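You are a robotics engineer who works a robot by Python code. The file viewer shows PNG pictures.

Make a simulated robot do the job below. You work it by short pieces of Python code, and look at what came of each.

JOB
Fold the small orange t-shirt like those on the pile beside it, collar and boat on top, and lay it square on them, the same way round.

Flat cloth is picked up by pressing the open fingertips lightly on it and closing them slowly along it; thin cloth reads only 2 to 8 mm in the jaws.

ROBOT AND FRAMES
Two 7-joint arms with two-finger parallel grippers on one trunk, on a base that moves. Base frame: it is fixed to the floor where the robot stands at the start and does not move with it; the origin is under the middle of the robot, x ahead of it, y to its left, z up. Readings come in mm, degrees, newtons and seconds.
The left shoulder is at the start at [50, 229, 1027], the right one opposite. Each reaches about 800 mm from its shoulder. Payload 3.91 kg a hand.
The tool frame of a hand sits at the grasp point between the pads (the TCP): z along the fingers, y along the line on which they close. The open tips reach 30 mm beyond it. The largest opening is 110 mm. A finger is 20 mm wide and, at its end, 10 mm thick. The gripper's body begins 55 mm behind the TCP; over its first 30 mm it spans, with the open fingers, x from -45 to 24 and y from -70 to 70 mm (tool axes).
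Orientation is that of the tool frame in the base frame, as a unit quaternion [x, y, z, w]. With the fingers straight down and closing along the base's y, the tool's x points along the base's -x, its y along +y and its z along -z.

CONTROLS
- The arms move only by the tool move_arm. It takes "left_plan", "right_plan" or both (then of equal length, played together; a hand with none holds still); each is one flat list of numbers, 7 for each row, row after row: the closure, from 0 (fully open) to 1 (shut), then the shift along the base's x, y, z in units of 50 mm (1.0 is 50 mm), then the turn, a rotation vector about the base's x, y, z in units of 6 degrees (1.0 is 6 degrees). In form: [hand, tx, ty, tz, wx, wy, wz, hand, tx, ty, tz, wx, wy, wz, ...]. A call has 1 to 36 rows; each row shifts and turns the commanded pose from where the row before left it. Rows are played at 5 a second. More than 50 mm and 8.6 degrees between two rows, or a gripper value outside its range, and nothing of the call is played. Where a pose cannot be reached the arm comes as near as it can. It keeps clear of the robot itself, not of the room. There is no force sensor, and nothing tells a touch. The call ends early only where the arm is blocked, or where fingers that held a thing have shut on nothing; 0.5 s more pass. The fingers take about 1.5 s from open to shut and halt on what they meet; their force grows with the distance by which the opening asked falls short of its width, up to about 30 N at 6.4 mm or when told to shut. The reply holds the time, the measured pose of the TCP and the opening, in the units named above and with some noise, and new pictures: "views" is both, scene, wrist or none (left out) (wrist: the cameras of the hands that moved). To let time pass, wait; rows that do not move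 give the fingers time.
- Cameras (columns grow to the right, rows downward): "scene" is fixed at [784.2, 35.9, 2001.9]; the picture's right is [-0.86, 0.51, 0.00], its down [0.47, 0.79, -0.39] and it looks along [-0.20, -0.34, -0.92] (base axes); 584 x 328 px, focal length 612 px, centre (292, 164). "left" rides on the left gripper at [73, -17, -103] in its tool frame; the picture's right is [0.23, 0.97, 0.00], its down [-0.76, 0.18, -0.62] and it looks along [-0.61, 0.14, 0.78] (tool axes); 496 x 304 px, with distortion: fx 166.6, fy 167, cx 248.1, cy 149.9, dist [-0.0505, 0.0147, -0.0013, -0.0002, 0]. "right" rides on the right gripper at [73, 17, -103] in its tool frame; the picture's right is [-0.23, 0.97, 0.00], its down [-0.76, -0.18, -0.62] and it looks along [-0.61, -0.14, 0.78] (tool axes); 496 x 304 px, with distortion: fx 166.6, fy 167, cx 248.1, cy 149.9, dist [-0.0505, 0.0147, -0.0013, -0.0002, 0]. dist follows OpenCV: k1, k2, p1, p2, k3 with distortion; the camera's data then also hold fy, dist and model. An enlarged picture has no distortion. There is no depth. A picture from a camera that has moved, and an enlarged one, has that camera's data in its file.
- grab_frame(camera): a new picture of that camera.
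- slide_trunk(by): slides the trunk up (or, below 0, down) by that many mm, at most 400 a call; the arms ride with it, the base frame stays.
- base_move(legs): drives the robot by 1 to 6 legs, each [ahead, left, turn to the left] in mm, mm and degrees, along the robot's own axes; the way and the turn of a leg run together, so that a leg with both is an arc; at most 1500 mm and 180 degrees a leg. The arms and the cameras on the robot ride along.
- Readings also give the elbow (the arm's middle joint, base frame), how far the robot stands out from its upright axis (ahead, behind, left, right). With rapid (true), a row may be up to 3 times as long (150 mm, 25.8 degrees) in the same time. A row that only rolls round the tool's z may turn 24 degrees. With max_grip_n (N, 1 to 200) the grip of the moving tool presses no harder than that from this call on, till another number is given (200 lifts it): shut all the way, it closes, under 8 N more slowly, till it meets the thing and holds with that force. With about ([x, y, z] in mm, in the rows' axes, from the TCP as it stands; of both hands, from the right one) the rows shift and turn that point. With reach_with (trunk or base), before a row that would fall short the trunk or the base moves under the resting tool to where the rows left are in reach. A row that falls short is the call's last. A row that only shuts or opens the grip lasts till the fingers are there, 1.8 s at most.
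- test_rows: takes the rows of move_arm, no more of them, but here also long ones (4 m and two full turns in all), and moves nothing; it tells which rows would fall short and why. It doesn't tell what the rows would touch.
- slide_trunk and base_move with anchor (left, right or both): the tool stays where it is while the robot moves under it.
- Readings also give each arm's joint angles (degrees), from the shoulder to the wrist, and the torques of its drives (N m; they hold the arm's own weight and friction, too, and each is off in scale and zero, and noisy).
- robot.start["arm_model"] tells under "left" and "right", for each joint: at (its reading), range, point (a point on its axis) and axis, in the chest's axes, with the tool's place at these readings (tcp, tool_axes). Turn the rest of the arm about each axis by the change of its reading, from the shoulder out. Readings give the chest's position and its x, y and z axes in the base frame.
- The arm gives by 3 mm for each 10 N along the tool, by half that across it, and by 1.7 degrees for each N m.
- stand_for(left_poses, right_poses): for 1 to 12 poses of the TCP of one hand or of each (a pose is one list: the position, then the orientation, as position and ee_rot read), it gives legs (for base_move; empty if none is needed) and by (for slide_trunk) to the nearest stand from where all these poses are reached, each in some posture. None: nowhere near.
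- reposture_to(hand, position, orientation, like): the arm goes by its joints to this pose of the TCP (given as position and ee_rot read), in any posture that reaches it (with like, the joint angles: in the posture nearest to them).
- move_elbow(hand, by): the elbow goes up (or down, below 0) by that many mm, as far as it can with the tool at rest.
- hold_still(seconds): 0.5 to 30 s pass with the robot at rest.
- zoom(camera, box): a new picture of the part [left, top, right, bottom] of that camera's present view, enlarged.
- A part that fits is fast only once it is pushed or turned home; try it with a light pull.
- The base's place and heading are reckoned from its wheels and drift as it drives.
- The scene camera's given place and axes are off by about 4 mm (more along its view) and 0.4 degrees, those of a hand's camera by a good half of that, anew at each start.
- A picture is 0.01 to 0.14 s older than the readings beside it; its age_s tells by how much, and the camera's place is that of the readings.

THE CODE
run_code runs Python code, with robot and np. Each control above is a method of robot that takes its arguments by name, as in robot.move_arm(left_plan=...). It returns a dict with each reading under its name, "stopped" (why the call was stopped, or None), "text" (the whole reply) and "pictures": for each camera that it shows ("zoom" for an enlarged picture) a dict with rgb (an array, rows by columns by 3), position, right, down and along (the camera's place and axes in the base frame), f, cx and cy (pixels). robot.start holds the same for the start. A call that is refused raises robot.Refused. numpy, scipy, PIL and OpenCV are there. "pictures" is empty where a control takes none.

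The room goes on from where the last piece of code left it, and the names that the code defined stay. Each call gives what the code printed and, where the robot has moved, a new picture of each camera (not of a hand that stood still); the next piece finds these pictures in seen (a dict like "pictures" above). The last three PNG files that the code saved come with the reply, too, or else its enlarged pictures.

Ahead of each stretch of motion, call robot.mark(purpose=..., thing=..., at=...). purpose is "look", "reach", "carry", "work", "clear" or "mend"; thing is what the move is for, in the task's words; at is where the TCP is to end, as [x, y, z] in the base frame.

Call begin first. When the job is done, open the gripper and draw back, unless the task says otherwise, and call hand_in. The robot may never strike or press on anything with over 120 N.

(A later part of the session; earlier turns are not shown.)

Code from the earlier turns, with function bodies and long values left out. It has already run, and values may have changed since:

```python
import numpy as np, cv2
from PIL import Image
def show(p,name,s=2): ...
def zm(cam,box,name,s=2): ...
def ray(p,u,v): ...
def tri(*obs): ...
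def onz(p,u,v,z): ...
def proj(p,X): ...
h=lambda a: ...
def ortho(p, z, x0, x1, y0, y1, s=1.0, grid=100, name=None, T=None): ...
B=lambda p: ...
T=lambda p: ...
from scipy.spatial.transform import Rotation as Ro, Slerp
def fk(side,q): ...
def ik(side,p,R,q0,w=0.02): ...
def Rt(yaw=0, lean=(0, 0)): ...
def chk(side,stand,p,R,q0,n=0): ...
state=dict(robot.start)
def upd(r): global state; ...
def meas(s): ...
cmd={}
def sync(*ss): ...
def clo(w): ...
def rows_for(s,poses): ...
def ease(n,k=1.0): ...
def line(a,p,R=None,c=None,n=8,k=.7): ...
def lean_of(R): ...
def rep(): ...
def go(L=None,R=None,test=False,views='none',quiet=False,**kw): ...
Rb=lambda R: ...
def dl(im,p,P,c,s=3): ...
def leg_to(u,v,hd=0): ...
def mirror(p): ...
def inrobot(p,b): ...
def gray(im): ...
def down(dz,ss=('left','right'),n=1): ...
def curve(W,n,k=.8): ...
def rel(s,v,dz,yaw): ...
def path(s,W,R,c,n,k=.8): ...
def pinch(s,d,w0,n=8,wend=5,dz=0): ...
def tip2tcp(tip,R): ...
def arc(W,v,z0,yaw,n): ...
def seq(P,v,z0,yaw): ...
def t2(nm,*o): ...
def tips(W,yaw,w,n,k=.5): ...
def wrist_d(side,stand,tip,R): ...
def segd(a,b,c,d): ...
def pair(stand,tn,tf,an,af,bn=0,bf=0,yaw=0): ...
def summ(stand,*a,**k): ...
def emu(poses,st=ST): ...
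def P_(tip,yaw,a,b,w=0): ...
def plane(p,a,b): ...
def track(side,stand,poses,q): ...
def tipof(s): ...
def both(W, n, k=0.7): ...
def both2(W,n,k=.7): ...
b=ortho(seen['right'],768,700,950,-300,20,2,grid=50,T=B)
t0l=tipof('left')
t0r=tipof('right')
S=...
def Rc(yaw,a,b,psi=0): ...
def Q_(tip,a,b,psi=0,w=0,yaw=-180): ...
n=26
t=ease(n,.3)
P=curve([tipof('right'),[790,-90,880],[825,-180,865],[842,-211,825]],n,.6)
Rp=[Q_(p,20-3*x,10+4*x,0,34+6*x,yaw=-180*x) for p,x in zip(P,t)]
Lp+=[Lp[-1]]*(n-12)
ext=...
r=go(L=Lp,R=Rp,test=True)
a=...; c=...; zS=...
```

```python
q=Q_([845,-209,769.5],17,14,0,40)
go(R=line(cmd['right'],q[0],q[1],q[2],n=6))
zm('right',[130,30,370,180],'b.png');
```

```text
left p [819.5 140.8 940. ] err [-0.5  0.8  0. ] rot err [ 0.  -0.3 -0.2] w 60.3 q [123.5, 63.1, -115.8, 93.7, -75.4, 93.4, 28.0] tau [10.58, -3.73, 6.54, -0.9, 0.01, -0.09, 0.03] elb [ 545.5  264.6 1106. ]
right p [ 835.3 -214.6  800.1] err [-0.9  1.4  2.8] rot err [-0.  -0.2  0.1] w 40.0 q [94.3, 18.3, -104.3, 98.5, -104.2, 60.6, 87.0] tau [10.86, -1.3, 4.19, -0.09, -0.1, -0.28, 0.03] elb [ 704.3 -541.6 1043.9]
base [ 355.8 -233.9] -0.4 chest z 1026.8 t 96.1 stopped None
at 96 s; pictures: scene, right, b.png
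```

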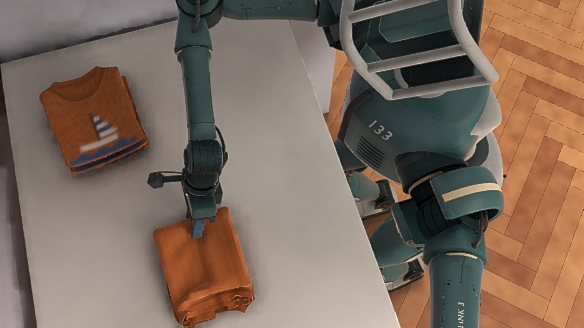

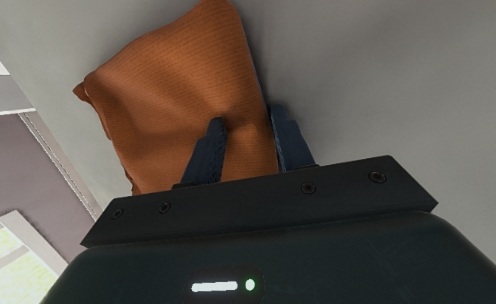

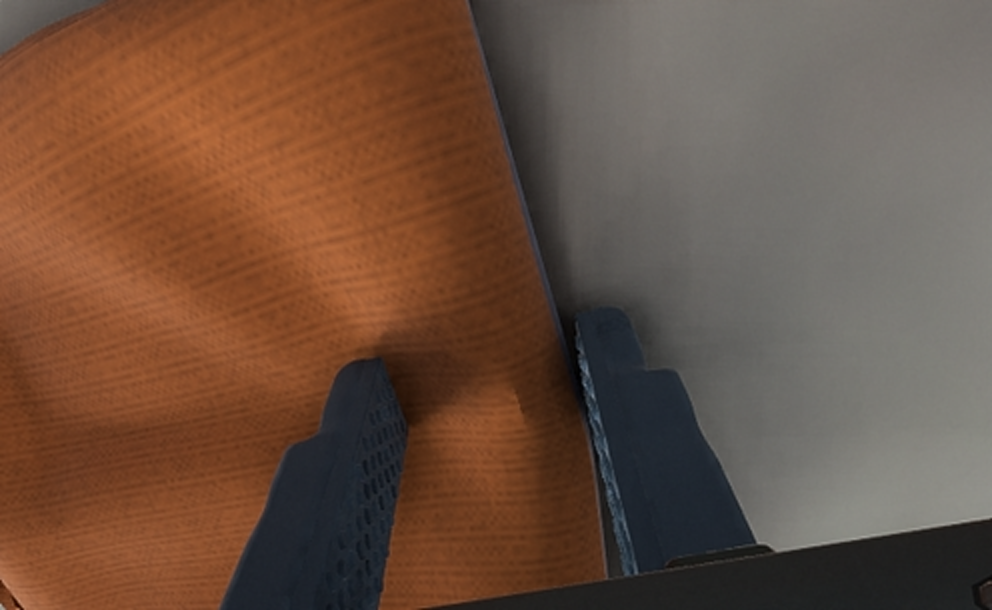

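```python
I=np.array([845,-189.6,771.5]);Rp=[]
for w,b in((38,11),(32,10),(26,10),(20,10),(14,10),(7,10),(0,10)):
    y=np.array([0,np.cos(np.radians(b)),np.sin(np.radians(b))])
    Rp.append(Q_(I-max(w,12)/2*y,17,b,0,w))
go(R=Rp,max_grip_n=20)
zm('right',[130,30,370,180],'b.png');zS=zm('scene',[130,190,300,328],'c.png')
```

```text
left p [819.7 140.8 939.7] err [-0.3  0.8 -0.3] rot err [ 0.  -0.3 -0.2] w 60.3 q [123.5, 63.1, -115.8, 93.7, -75.4, 93.4, 28.0] tau [11.11, -3.75, 6.51, -1.13, 0.03, -0.03, 0.03] elb [ 545.5  264.6 1106. ]
right p [ 835.3 -199.6  799.3] err [-0.9  0.9  0.6] rot err [ 0.2 -0.   0.2] w 6.1 q [94.8, 13.5, -104.5, 95.0, -102.9, 64.2, 86.9] tau [11.93, 0.28, 5.11, -0.27, -0.3, -0.2, -0.02] elb [ 709.2 -515.7 1047.9]
base [ 355.9 -233.8] -0.4 chest z 1026.7 t 98.4 stopped None
at 98 s; pictures: scene, right, b.png, c.png
```

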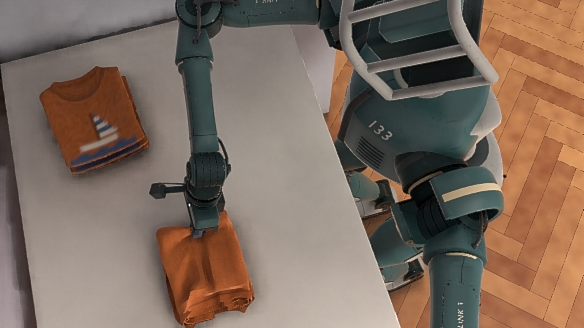

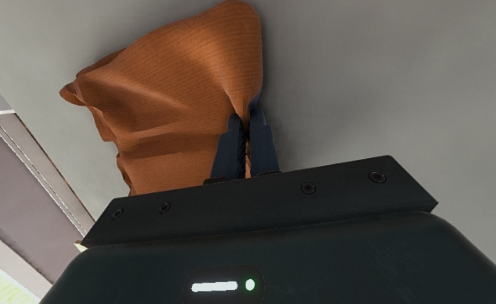

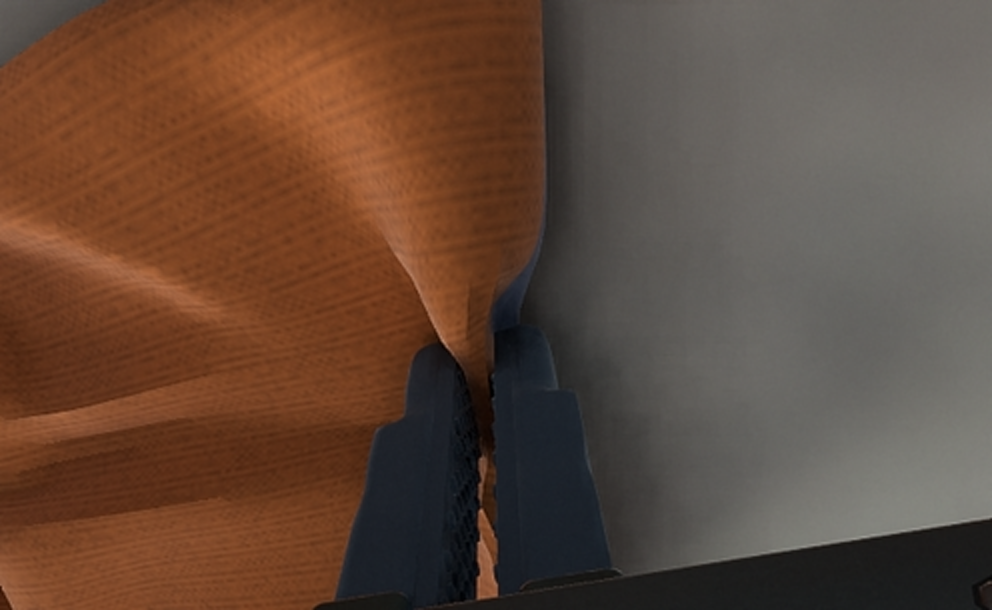

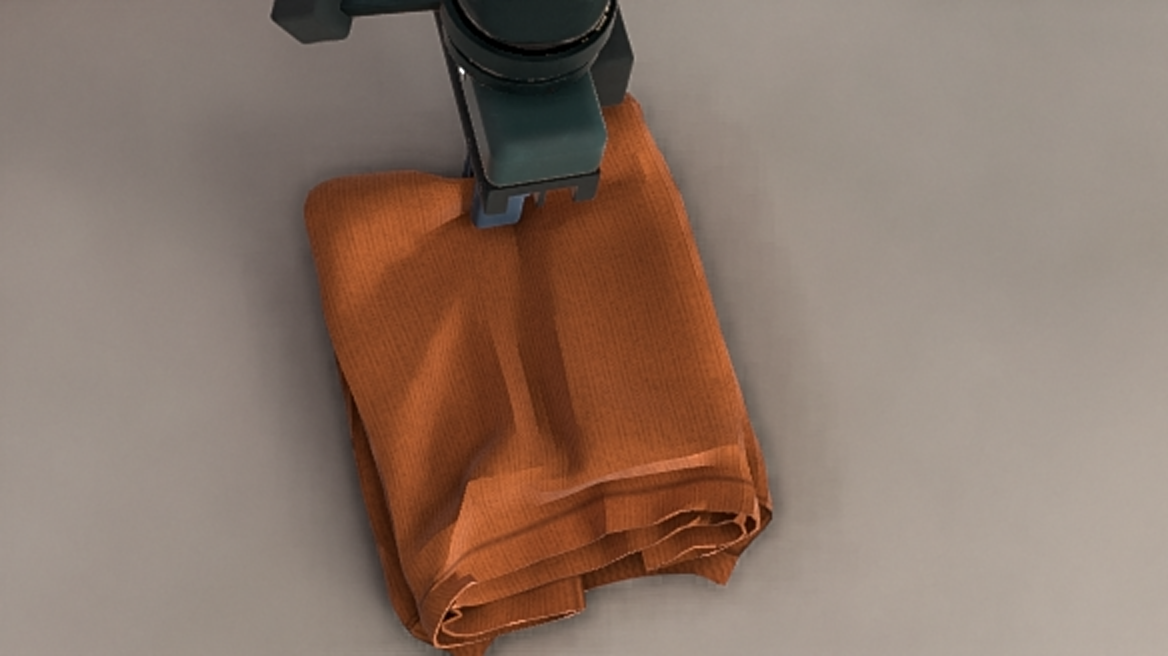

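```python
def pathQ(W,n,k=.7,a=17):
    return [Q_(p[:3],a,p[3],p[4]) for p in curve(W,n,k)]
t0=tipof('right')
Rp=pathQ([list(t0)+[10,0],[846,-212,850,6,0],[856,-255,950,2,1],[890,-340,1040,0,3]],18)
r=go(R=Rp,test=True)
if 'every row' in r['text']:
    robot.mark(purpose='carry',thing='folded t-shirt, onto the pile',at=list(B([970,-405,865])))
    go(R=Rp);print(state['stands out'])
    zm('right',[80,0,420,208],'b.png');zS=zm('scene',[40,60,280,240],'c.png');zm('left',[330,40,496,200],'a.png')
```

```text
every row is in reach
left p [819.7 141.1 939.8] err [-0.3  1.1 -0.2] rot err [ 0.  -0.3 -0.2] w 60.3 q [123.5, 63.2, -115.8, 93.7, -75.3, 93.5, 28.0] tau [10.99, -4.14, 6.49, -1.16, 0.02, -0.01, 0.01] elb [ 545.4  265.9 1104.8]
right p [ 879.9 -339.4 1069.1] err [-1.3  1.1  0.4] rot err [ 0.1  0.3 -0.1] w 5.9 q [118.7, 25.3, -90.7, 80.7, -79.4, 95.1, 52.6] tau [13.63, -0.54, 5.08, -1.4, -0.33, -0.2, 0.01] elb [ 657.6 -576.7 1164.9]
base [ 355.9 -233.9] -0.4 chest z 1026.3 t 102.4 stopped None
[590.0, 300.0, 560.0, 400.0]
at 103 s; pictures: scene, right, b.png, c.png, a.png
```

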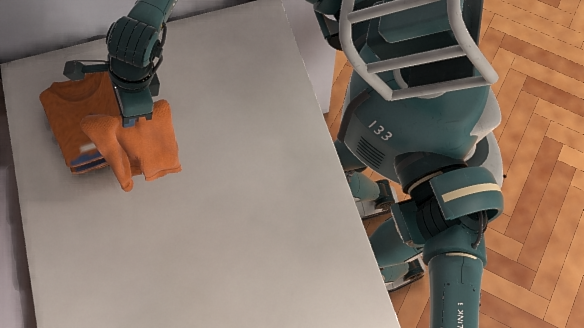

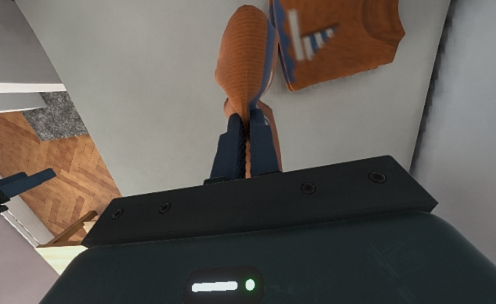

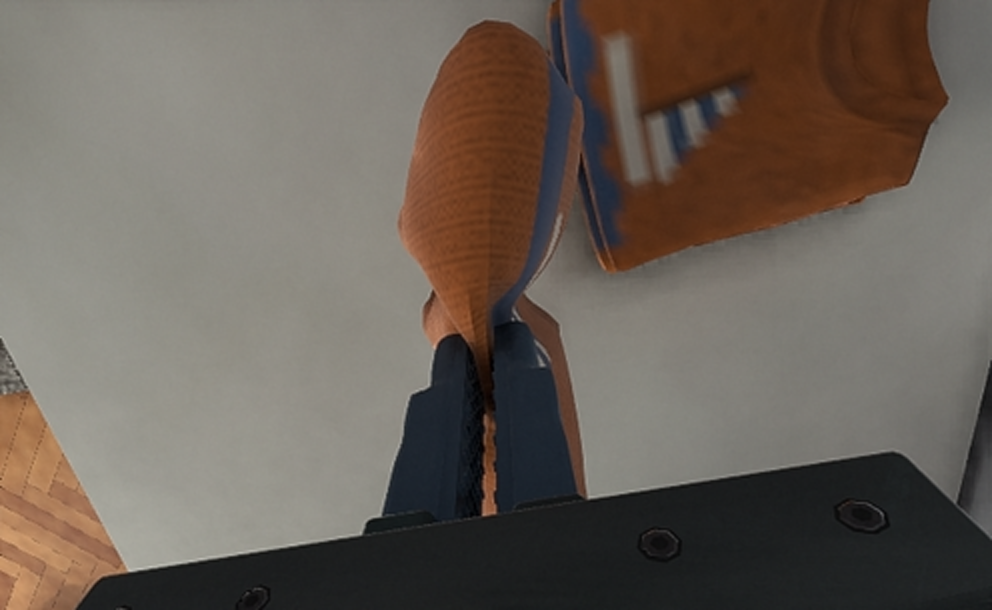

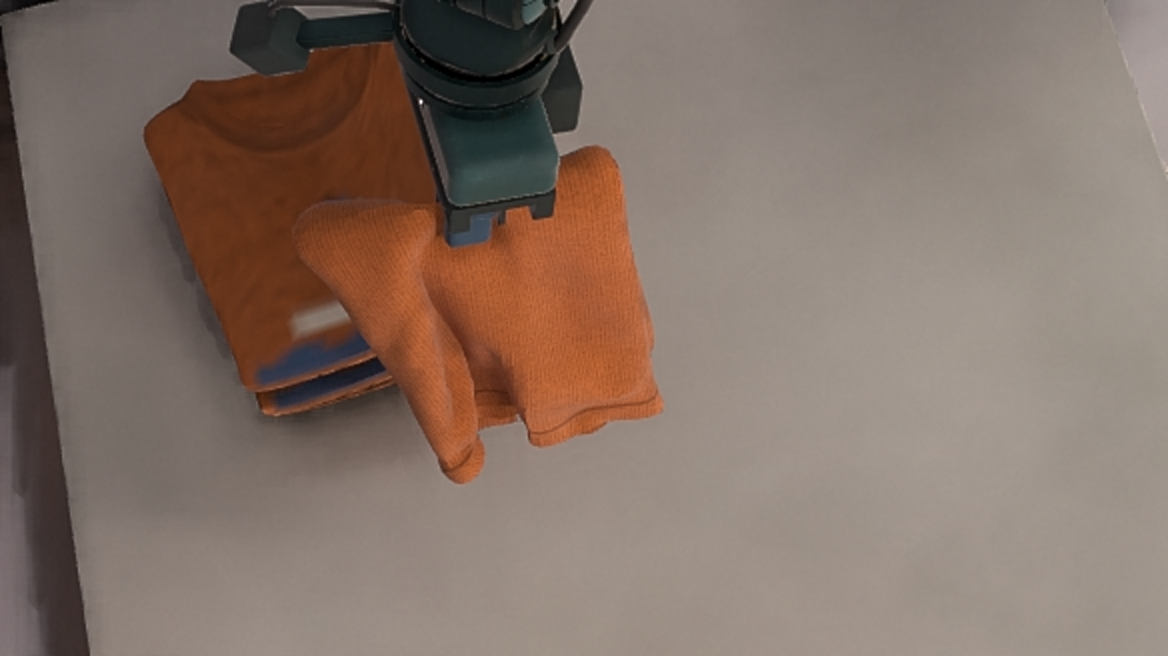

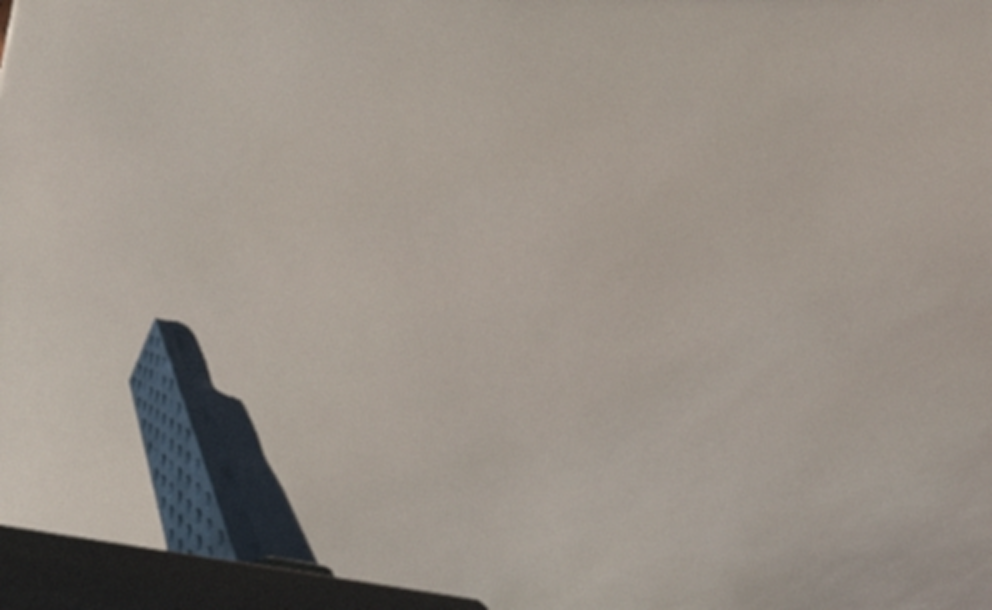

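```python
for nm,(a,b),z in(('top far',(297,240),1040),('top near',(615,160),1040),('hem far outer',(441,468),852),('hem far tip',(462,482),852),('hem far inner',(484,460),852),('valley',(478,425),850),('valley2',(518,418),850),('ridge',(532,445),852),('hem near',(662,410),852)):
    print(nm,T(onz(zS,h(a),h(b),z)))
print(tipof('right'))
zS3=zm('scene',[85,115,185,200],'c.png');zm('right',[190,0,330,180],'b.png');
```

```text
top far [ 965.4 -351.6 1040. ]
top near [ 809.4 -349.7 1040. ]
hem far outer [ 953.8 -300.2  852. ]
hem far tip [ 944.3 -288.7  852. ]
hem far inner [ 930.2 -298.   852. ]
valley [ 929.7 -320.5  850. ]
valley2 [ 907.5 -318.1  850. ]
ridge [ 903.1 -299.   852. ]
hem near [ 829.5 -298.4  852. ]
[ 890. -340. 1040.]
at 105 s; pictures: c.png, b.png
```

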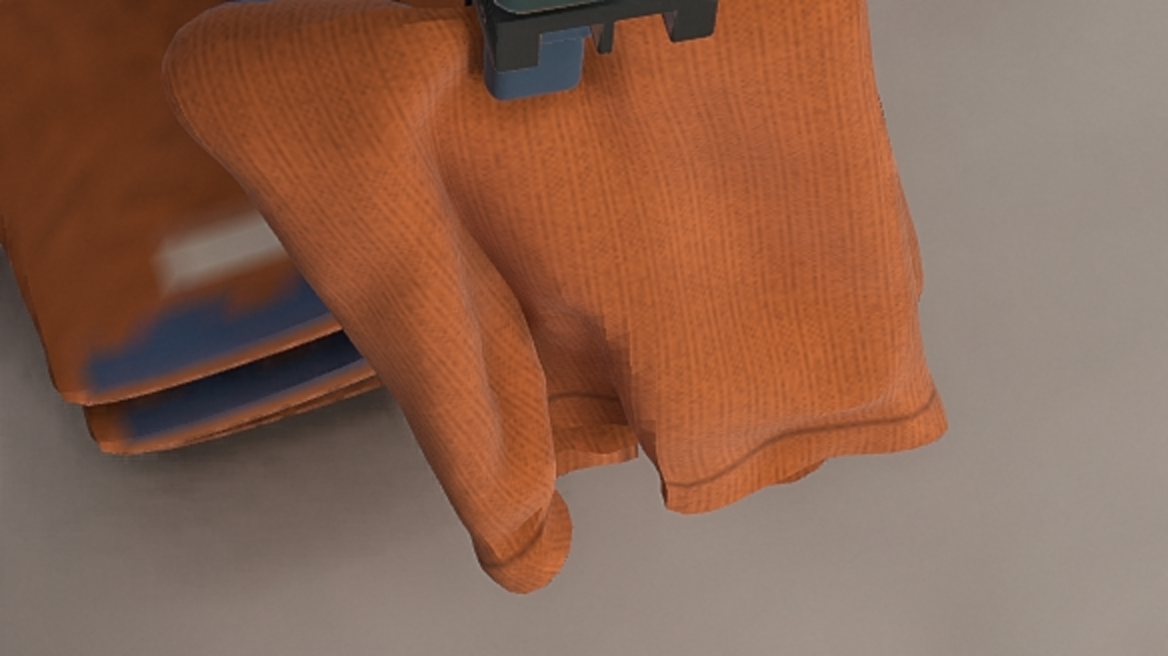

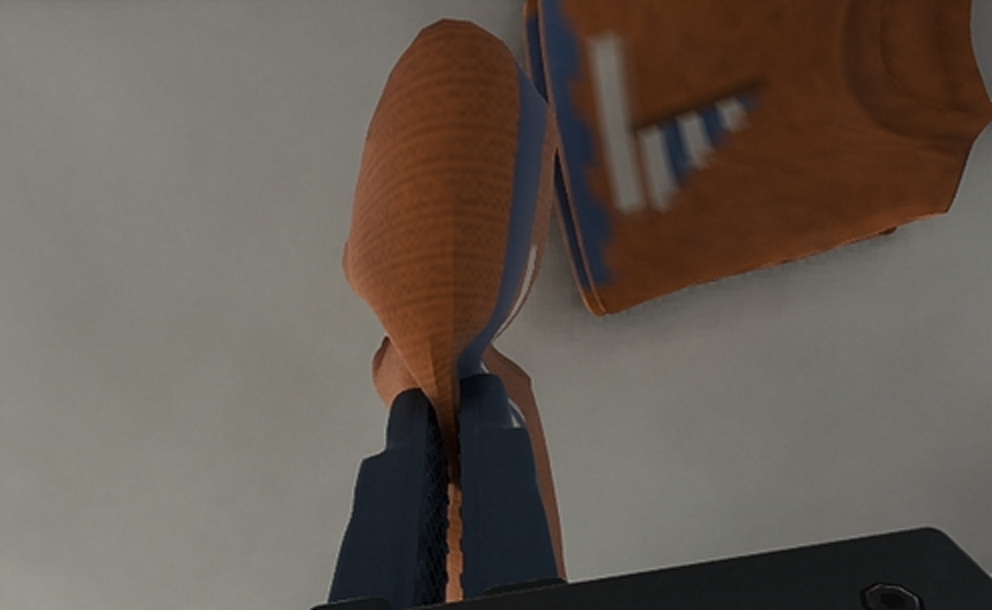

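```python
Rb_=seen['right']
ortho(Rb_,815,850,1120,-660,-380,3,grid=50,name='a.png',T=B)
Rp=pathQ([[890,-340,1040,0,3],[955,-450,1048,-15,6],[992,-550,1045,-30,8],[1007,-618,1035,-38,8.5]],16)
ext=pathQ([[1007,-618,1035,-38,8.5],[1003,-590,1000,-42,8.5],[995,-535,958,-48,8.5],[986,-475,900,-54,8.5],[979,-428,845,-58,8.5]],12)
go(R=Rp+ext,test=True)
for q,e,el in track('right',(356,-234,-.4),(Rp+ext)[::3],state['right_joint angles']):print(q,round(e),el)
```

```text
every row is in reach
[118.6  25.  -91.2  79.3 -80.2  95.3  51.1] 0 [ 657.9 -577.8 1165.3]
[119.   24.9 -93.7  73.4 -83.1  97.3  42. ] 0 [ 657.4 -577.5 1166.5]
[119.5  25.  -98.3  65.9 -89.   98.3  28.9] 0 [ 656.7 -578.4 1167. ]
[ 119.6   26.4 -104.2   61.3  -97.    96.1   17.3] 0 [ 654.9 -585.3 1164.3]
[ 119.2   29.  -108.8   59.8 -103.5   92.2   10.6] 0 [ 651.3 -598.9 1158. ]
[ 118.6   31.  -111.    59.6 -106.8   89.5    8.2] 0 [ 648.5 -608.9 1152.5]
[ 116.4   29.9 -113.4   67.6 -110.5   90.1   17.4] 0 [ 655.9 -603.8 1143.3]
[ 111.6   21.9 -116.4   73.6 -115.2   94.2   30.9] 0 [ 680.6 -564.4 1127.1]
[ 104.3   11.6 -119.3   71.6 -118.4   97.6   40.4] 0 [ 704.2 -510.4 1093.5]
[  99.4    5.3 -120.9   67.3 -119.8   98.7   43.8] 0 [ 712.1 -477.2 1067.4]
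at 105 s; pictures: scene, a.png
```

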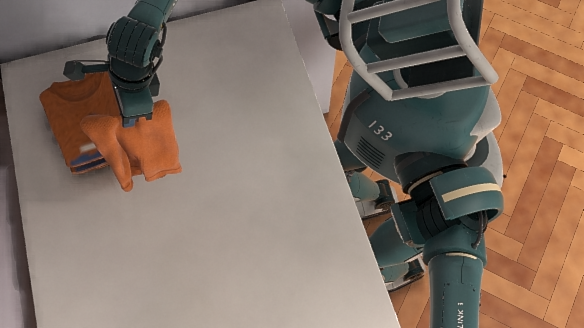

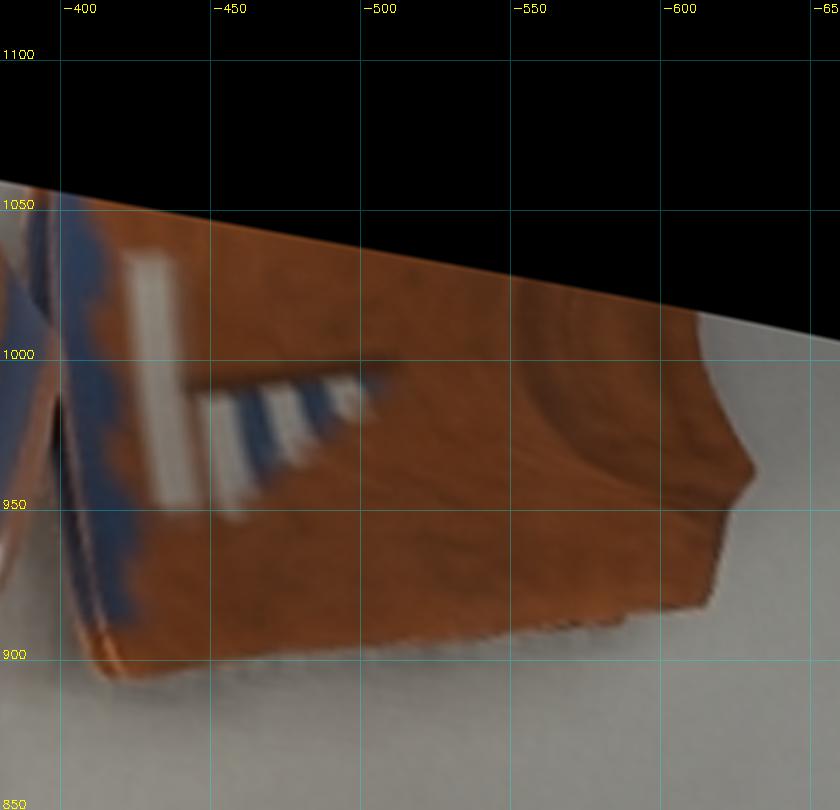

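```python
Rp=pathQ([[890,-340,1040,0,3],[958,-450,1048,-15,6],[997,-550,1045,-30,8],[1013,-618,1035,-38,8.5]],17)
go(R=Rp);print(state['stands out'])
zRb=zm('right',[120,0,460,208],'b.png');zS=zm('scene',[0,0,200,180],'c.png')
```

```text
left p [819.7 141.2 939.7] err [-0.3  1.2 -0.3] rot err [ 0.  -0.3 -0.2] w 60.3 q [123.5, 63.2, -115.8, 93.7, -75.4, 93.4, 28.0] tau [11.09, -3.97, 6.68, -0.96, 0.02, 0.01, 0.02] elb [ 545.6  265.9 1106.1]
right p [1000.8 -601.  1057.6] err [-0.9  0.9 -0. ] rot err [0.1 0.1 0.2] w 5.8 q [117.7, 30.4, -110.0, 57.5, -107.4, 89.2, 6.7] tau [14.8, -3.06, 4.05, -1.69, -0.8, -0.23, 0.02] elb [ 651.3 -603.1 1150.1]
base [ 355.9 -233.9] -0.4 chest z 1026.9 t 108.6 stopped None
[700.0, 300.0, 560.0, 440.0]
at 109 s; pictures: scene, right, b.png, c.png
```

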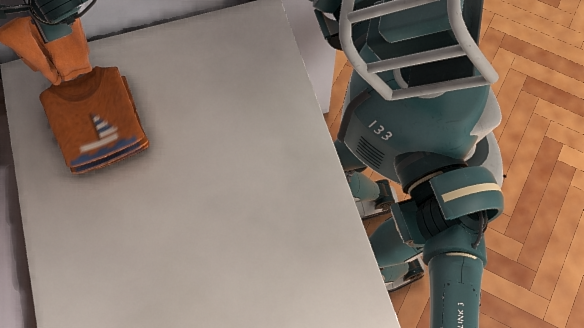

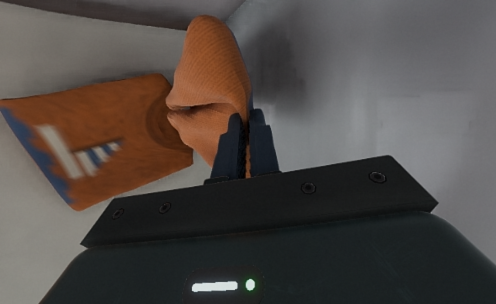

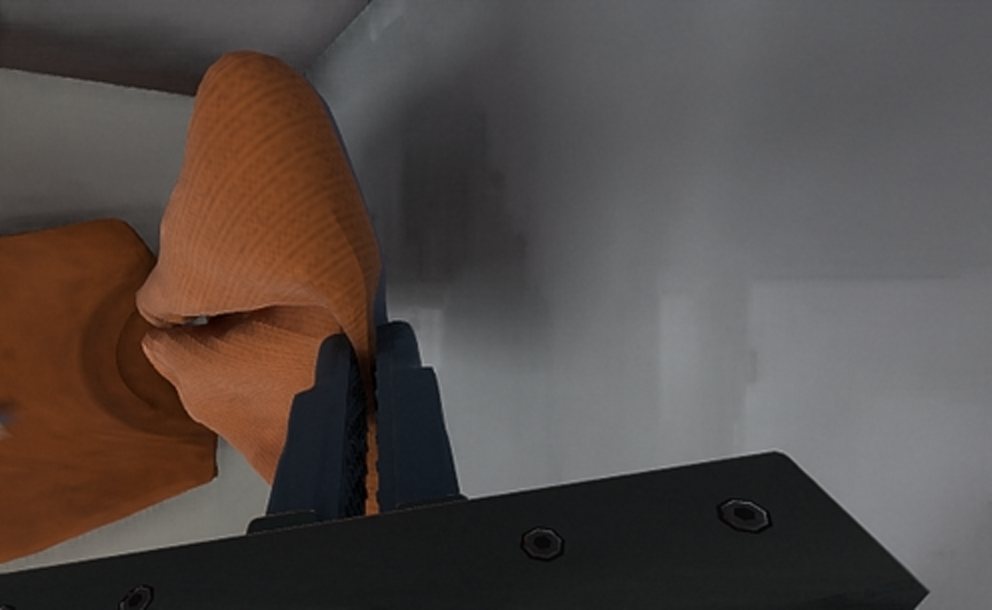

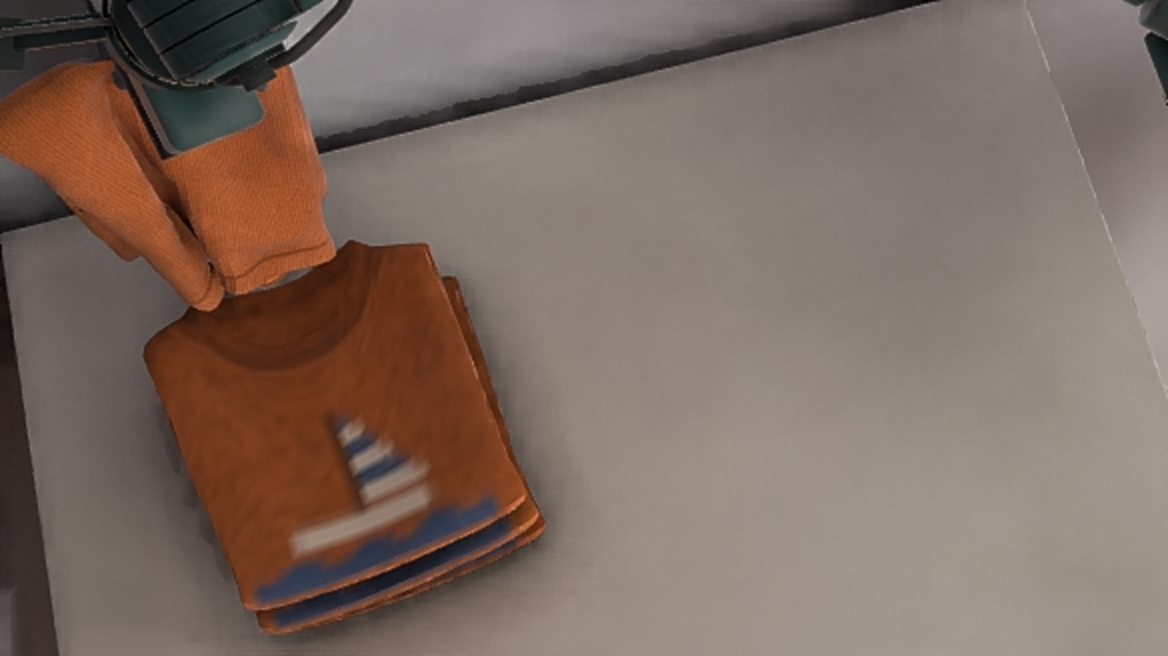

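```python
import itertools,time
def two(c,b,psi,an,af,sep=110,bn=None,w=0,far='left'):
    d=np.array([np.cos(np.radians(psi)),np.sin(np.radians(psi)),0])*sep/2;c=np.array(c,float)
    return Q_(c-d,an,b if bn is None else bn,psi,w,yaw=0),Q_(c+d,af,b,psi,w,yaw=180)
def geo(side,st,pose):
    Rh=Ro.from_euler('z',st[2],degrees=True).as_matrix();w=Rh.T@(pose[0]-190*pose[1][:,2]-[st[0],st[1],st[3]])
    sg=1 if side=='left' else -1
    r=w-[50,229*sg,0];D=np.linalg.norm(r)
    # the elbow lies on a circle; its outermost point must satisfy the adduction limit
    n=r/D;al=(310**2-301**2+D*D)/(2*D);rad=np.sqrt(max(310**2-al*al,0));out=al*n[1]*sg+rad*np.sqrt(1-n[1]**2)*.9
    return D,np.degrees(np.arcsin(np.clip(out/310,-1,1)))
res=[]
for vb,hd,z,af in itertools.product(range(-400,-290,15),range(-35,1,5),(1027,1110),(12,17,22)):
  for bS,bE in((-30,-30),(-45,-30),(-45,-15),(-45,-45)):
    st=(360,vb,hd,z);m=[]
    for c,b in(([1010,-612,1025],bS),([997,-535,955],(bS+bE)/2),([984,-430,845],bE)):
        n_,f_=two(c,b,8.5,af+13,af)
        for s,p in(('right',n_),('left',f_)):
            D,q2=geo(s,st,p);m+=[(603-D)/5,q2+20]
    res.append((min(m),vb,hd,z,af,bS,bE))
res.sort(reverse=True)
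for af in(12,17,22):
    for z in(1027,1110):
        print([ (round(r[0],1),)+r[1:] for r in res if r[4]==af and r[3]==z][:5])
```

```text
[(np.float64(0.8), -385, -20, 1027, 12, -45, -15), (np.float64(0.4), -340, -25, 1027, 12, -45, -15), (np.float64(-0.5), -295, -30, 1027, 12, -45, -15), (np.float64(-0.6), -370, -20, 1027, 12, -45, -15), (np.float64(-1.1), -325, -25, 1027, 12, -45, -15)]
[(np.float64(2.4), -370, -20, 1110, 12, -45, -15), (np.float64(1.9), -325, -25, 1110, 12, -45, -15), (np.float64(1.2), -400, -15, 1110, 12, -45, -15), (np.float64(0.9), -355, -20, 1110, 12, -45, -15), (np.float64(0.6), -340, -25, 1110, 12, -45, -15)]
[(np.float64(3.5), -385, -20, 1027, 17, -45, -15), (np.float64(2.9), -340, -25, 1027, 17, -45, -15), (np.float64(2.0), -370, -20, 1027, 17, -45, -15), (np.float64(1.9), -355, -25, 1027, 17, -45, -15), (np.float64(1.8), -295, -30, 1027, 17, -45, -15)]
[(np.float64(5.0), -370, -20, 1110, 17, -45, -15), (np.float64(4.2), -325, -25, 1110, 17, -45, -15), (np.float64(3.8), -400, -15, 1110, 17, -45, -15), (np.float64(3.7), -340, -25, 1110, 17, -45, -15), (np.float64(3.4), -355, -20, 1110, 17, -45, -15)]
[(np.float64(5.9), -385, -20, 1027, 22, -45, -15), (np.float64(5.1), -340, -25, 1027, 22, -45, -15), (np.float64(4.8), -310, -30, 1027, 22, -45, -15), (np.float64(4.7), -355, -25, 1027, 22, -45, -15), (np.float64(4.3), -370, -20, 1027, 22, -45, -15)]
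[(np.float64(7.2), -370, -20, 1110, 22, -45, -15), (np.float64(6.4), -340, -25, 1110, 22, -45, -15), (np.float64(6.3), -295, -30, 1110, 22, -45, -15), (np.float64(6.3), -325, -25, 1110, 22, -45, -15), (np.float64(6.3), -400, -15, 1110, 22, -45, -15)]
at 109 s; pictures: none, as the robot has not moved
```

```python
Rp=pathQ([[1013,-618,1035,-38,8.5],[985,-540,1045,-25,7],[900,-380,1040,-3,3],[830,-250,1015,12,0],[812,-195,985,16,0]],22,.6)
r=go(R=Rp,test=True)
if 'every row' in r['text']:
    robot.mark(purpose='mend',thing='folded t-shirt, back to the table for a two-hand grip',at=list(B([800,-340,800])))
    go(R=Rp);print(state['stands out'])
    zRb=zm('right',[80,0,420,208],'b.png');zS=zm('scene',[110,120,310,280],'c.png');zm('left',[330,20,496,180],'a.png')
```

```text
every row is in reach
left p [819.7 141.1 939.8] err [-0.3  1.1 -0.2] rot err [ 0.  -0.3 -0.2] w 60.3 q [123.4, 63.2, -115.9, 93.8, -75.4, 93.3, 28.0] tau [11.08, -3.76, 6.74, -0.92, 0.04, 0.0, 0.02] elb [ 545.6  265.9 1106.1]
right p [ 802.1 -201.8 1012.4] err [-1.1  1.1 -0.2] rot err [0.4 0.1 0.1] w 5.6 q [114.1, 18.8, -88.9, 98.1, -80.3, 76.7, 83.4] tau [11.77, 0.96, 5.74, -1.58, -0.25, -0.52, -0.07] elb [ 678.1 -543.  1151. ]
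base [ 355.9 -233.9] -0.4 chest z 1028.2 t 115.3 stopped None
[560.0, 300.0, 570.0, 360.0]
at 116 s; pictures: scene, right, b.png, c.png, a.png
```

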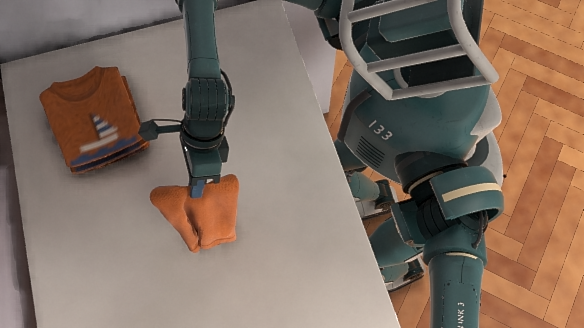

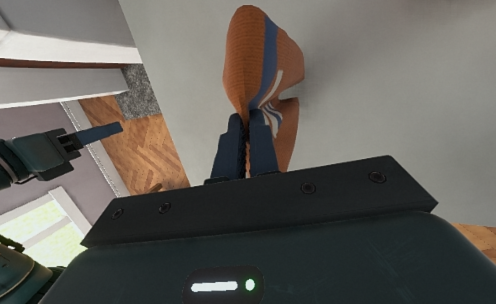

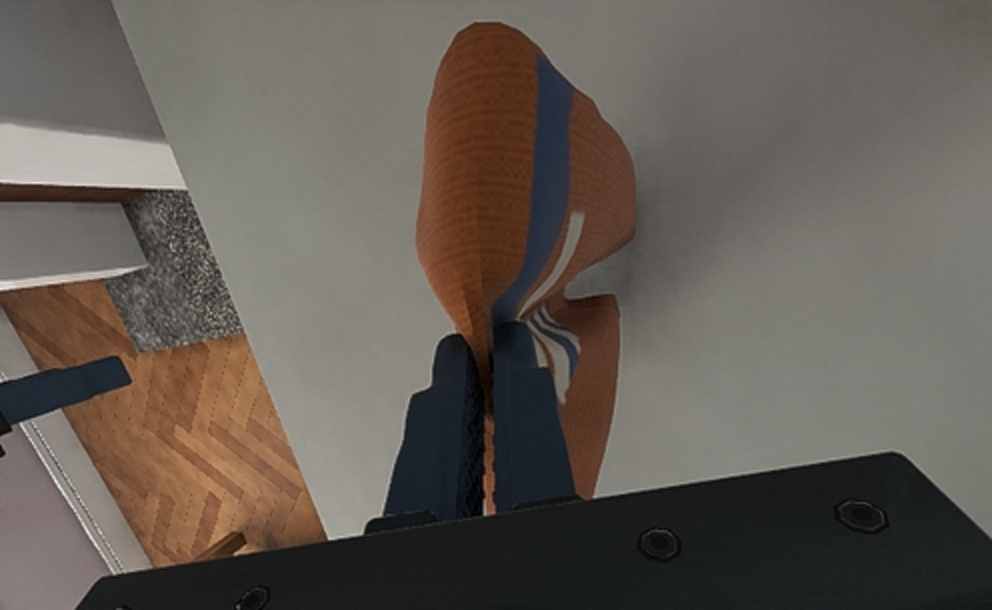

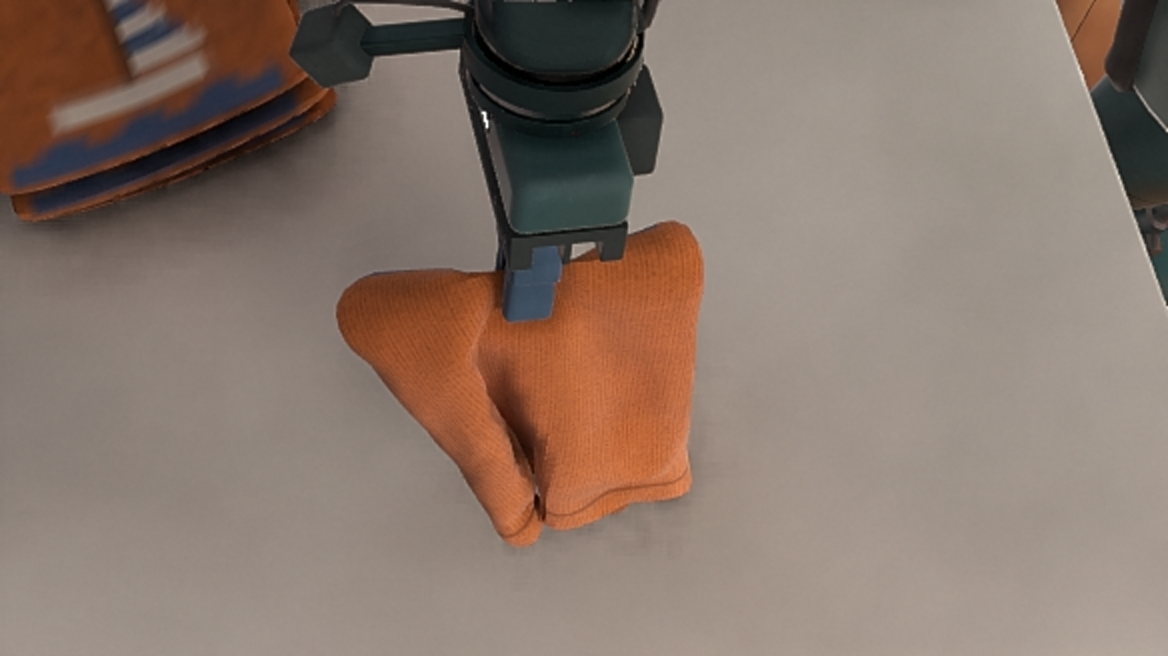

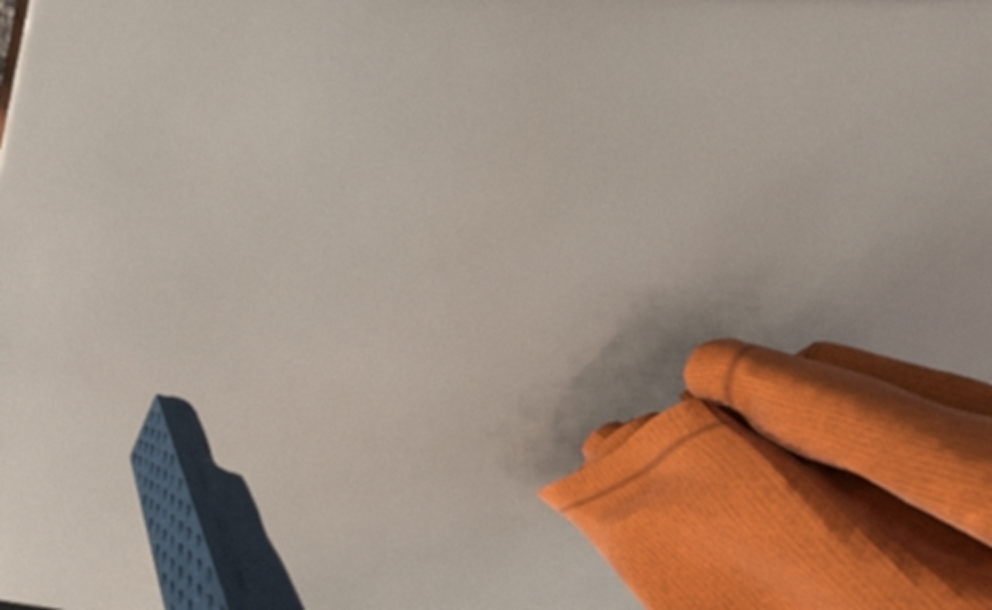

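```python
Rp=pathQ([[812,-195,985,16,0],[830,-125,992,14,0],[837,-98,978,14,0],[838,-125,950,16,0],[839,-195,900,20,0],[840,-265,842,24,0],[840,-322,781,26,0]],26,.6)
r=go(R=Rp,test=True)
if 'every row' in r['text']:
    go(R=Rp);print(state['stands out'])
    zRb=zm('right',[0,0,340,208],'b.png');zS=zm('scene',[110,140,310,300],'c.png')
```

```text
every row is in reach
left p [819.6 141.3 939.7] err [-0.4  1.3 -0.3] rot err [ 0.  -0.3 -0.2] w 60.3 q [123.4, 63.2, -115.8, 93.8, -75.4, 93.3, 28.0] tau [10.99, -3.79, 6.49, -0.91, 0.01, -0.02, 0.01] elb [ 545.6  265.9 1106.1]
right p [ 829.8 -332.4  807. ] err [-1.4  2.2  0.2] rot err [ 0.  -0.2  0.2] w 5.6 q [92.3, 45.9, -103.6, 111.4, -99.7, 48.0, 71.9] tau [11.7, -0.8, 5.84, 0.34, -0.14, -0.46, 0.01] elb [ 633.  -671.4 1032. ]
base [ 355.9 -233.8] -0.4 chest z 1027.1 t 122.0 stopped None
[560.0, 300.0, 570.0, 500.0]
at 122 s; pictures: scene, right, b.png, c.png
```

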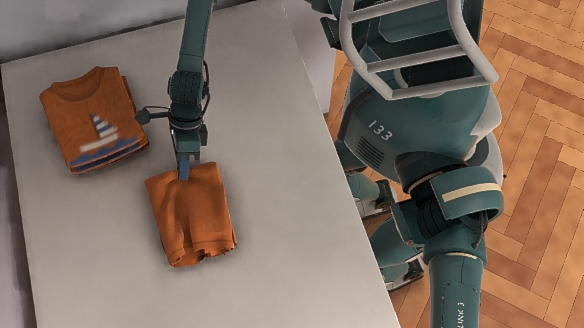

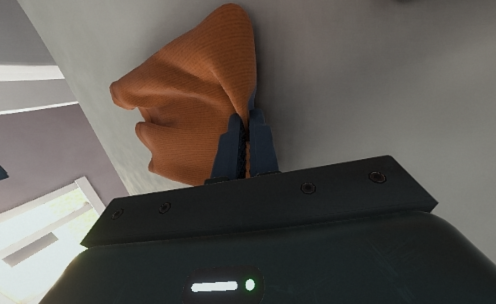

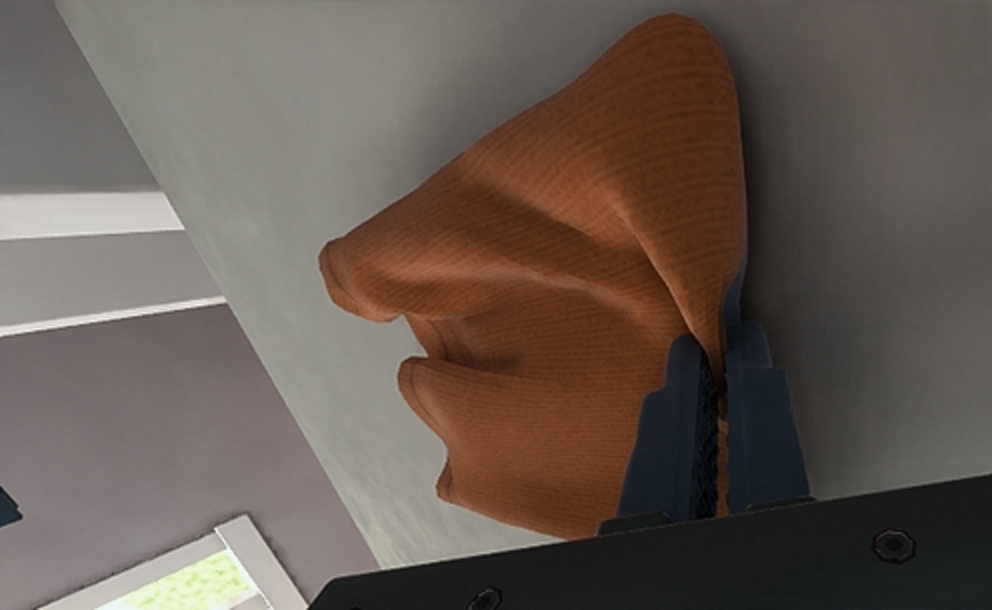

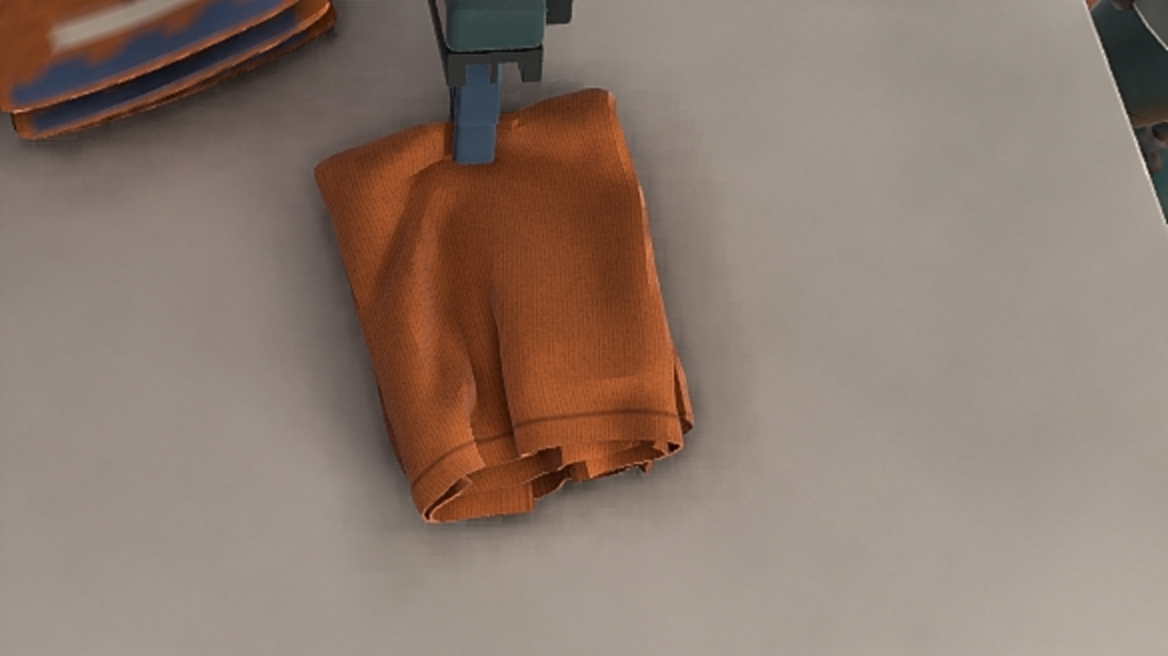

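```python
Rp=[Q_([840,-323,780],17,22,0,0),Q_([840,-328,779],17,17,0,16),Q_([840,-334,779],17,12,0,28),Q_([840,-340,780],17,7,0,38),Q_([840,-345,786],17,2,0,42),Q_([840,-348,802],17,-2,0,44),Q_([838,-345,826],17,-5,0,44),Q_([834,-335,850],17,-6,0,44),Q_([828,-322,868],17,-6,0,44)]
for q,e,el in track('right',(356,-234,-.4),Rp[::2],state['right_joint angles']):print(q,round(e),el)
robot.mark(purpose='mend',thing='folded t-shirt, let go for a two-hand grip',at=list(B(Rp[-1][0])))
go(R=Rp);print(state['stands out'])
zRb=zm('right',[0,0,340,208],'b.png');zS=zm('scene',[110,140,310,300],'c.png');ortho(zS,778,700,950,-400,-80,3,grid=50,T=B,name='a.png');
```

```text
[  93.8   43.3 -104.4  110.7 -100.9   51.8   74.2] 0 [ 641.7 -663.5 1037.9]
[  97.2   38.8 -106.6  109.9 -102.4   60.3   76.5] 0 [ 655.3 -644.6 1053.2]
[ 100.7   34.  -108.6  108.5 -102.1   69.    77.6] 0 [ 667.4 -622.8 1070.5]
[ 106.1   29.8 -107.5  107.3  -97.3   77.7   77. ] 0 [ 672.7 -602.7 1098.4]
[ 110.1   26.  -104.1  106.3  -92.    82.6   78.1] 0 [ 674.8 -583.7 1121.3]
left p [819.7 141.2 939.7] err [-0.3  1.2 -0.3] rot err [ 0.  -0.3 -0.2] w 60.3 q [123.5, 63.2, -115.8, 93.7, -75.4, 93.4, 28.0] tau [11.0, -3.66, 6.62, -1.05, 0.04, -0.04, 0.01] elb [ 545.6  265.9 1106.1]
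right p [ 818.6 -317.8  897. ] err [-0.7  1.2  0.5] rot err [0.3 0.1 0.1] w 44.8 q [109.8, 26.7, -103.5, 106.8, -92.1, 82.7, 77.9] tau [11.56, -0.35, 5.3, -1.26, -0.33, -0.06, -0.09] elb [ 673.4 -584.2 1118.9]
base [ 355.9 -233.9] -0.4 chest z 1026.7 t 125.0 stopped None
[560.0, 300.0, 560.0, 410.0]
at 125 s; pictures: scene, right, b.png, c.png, a.png
```

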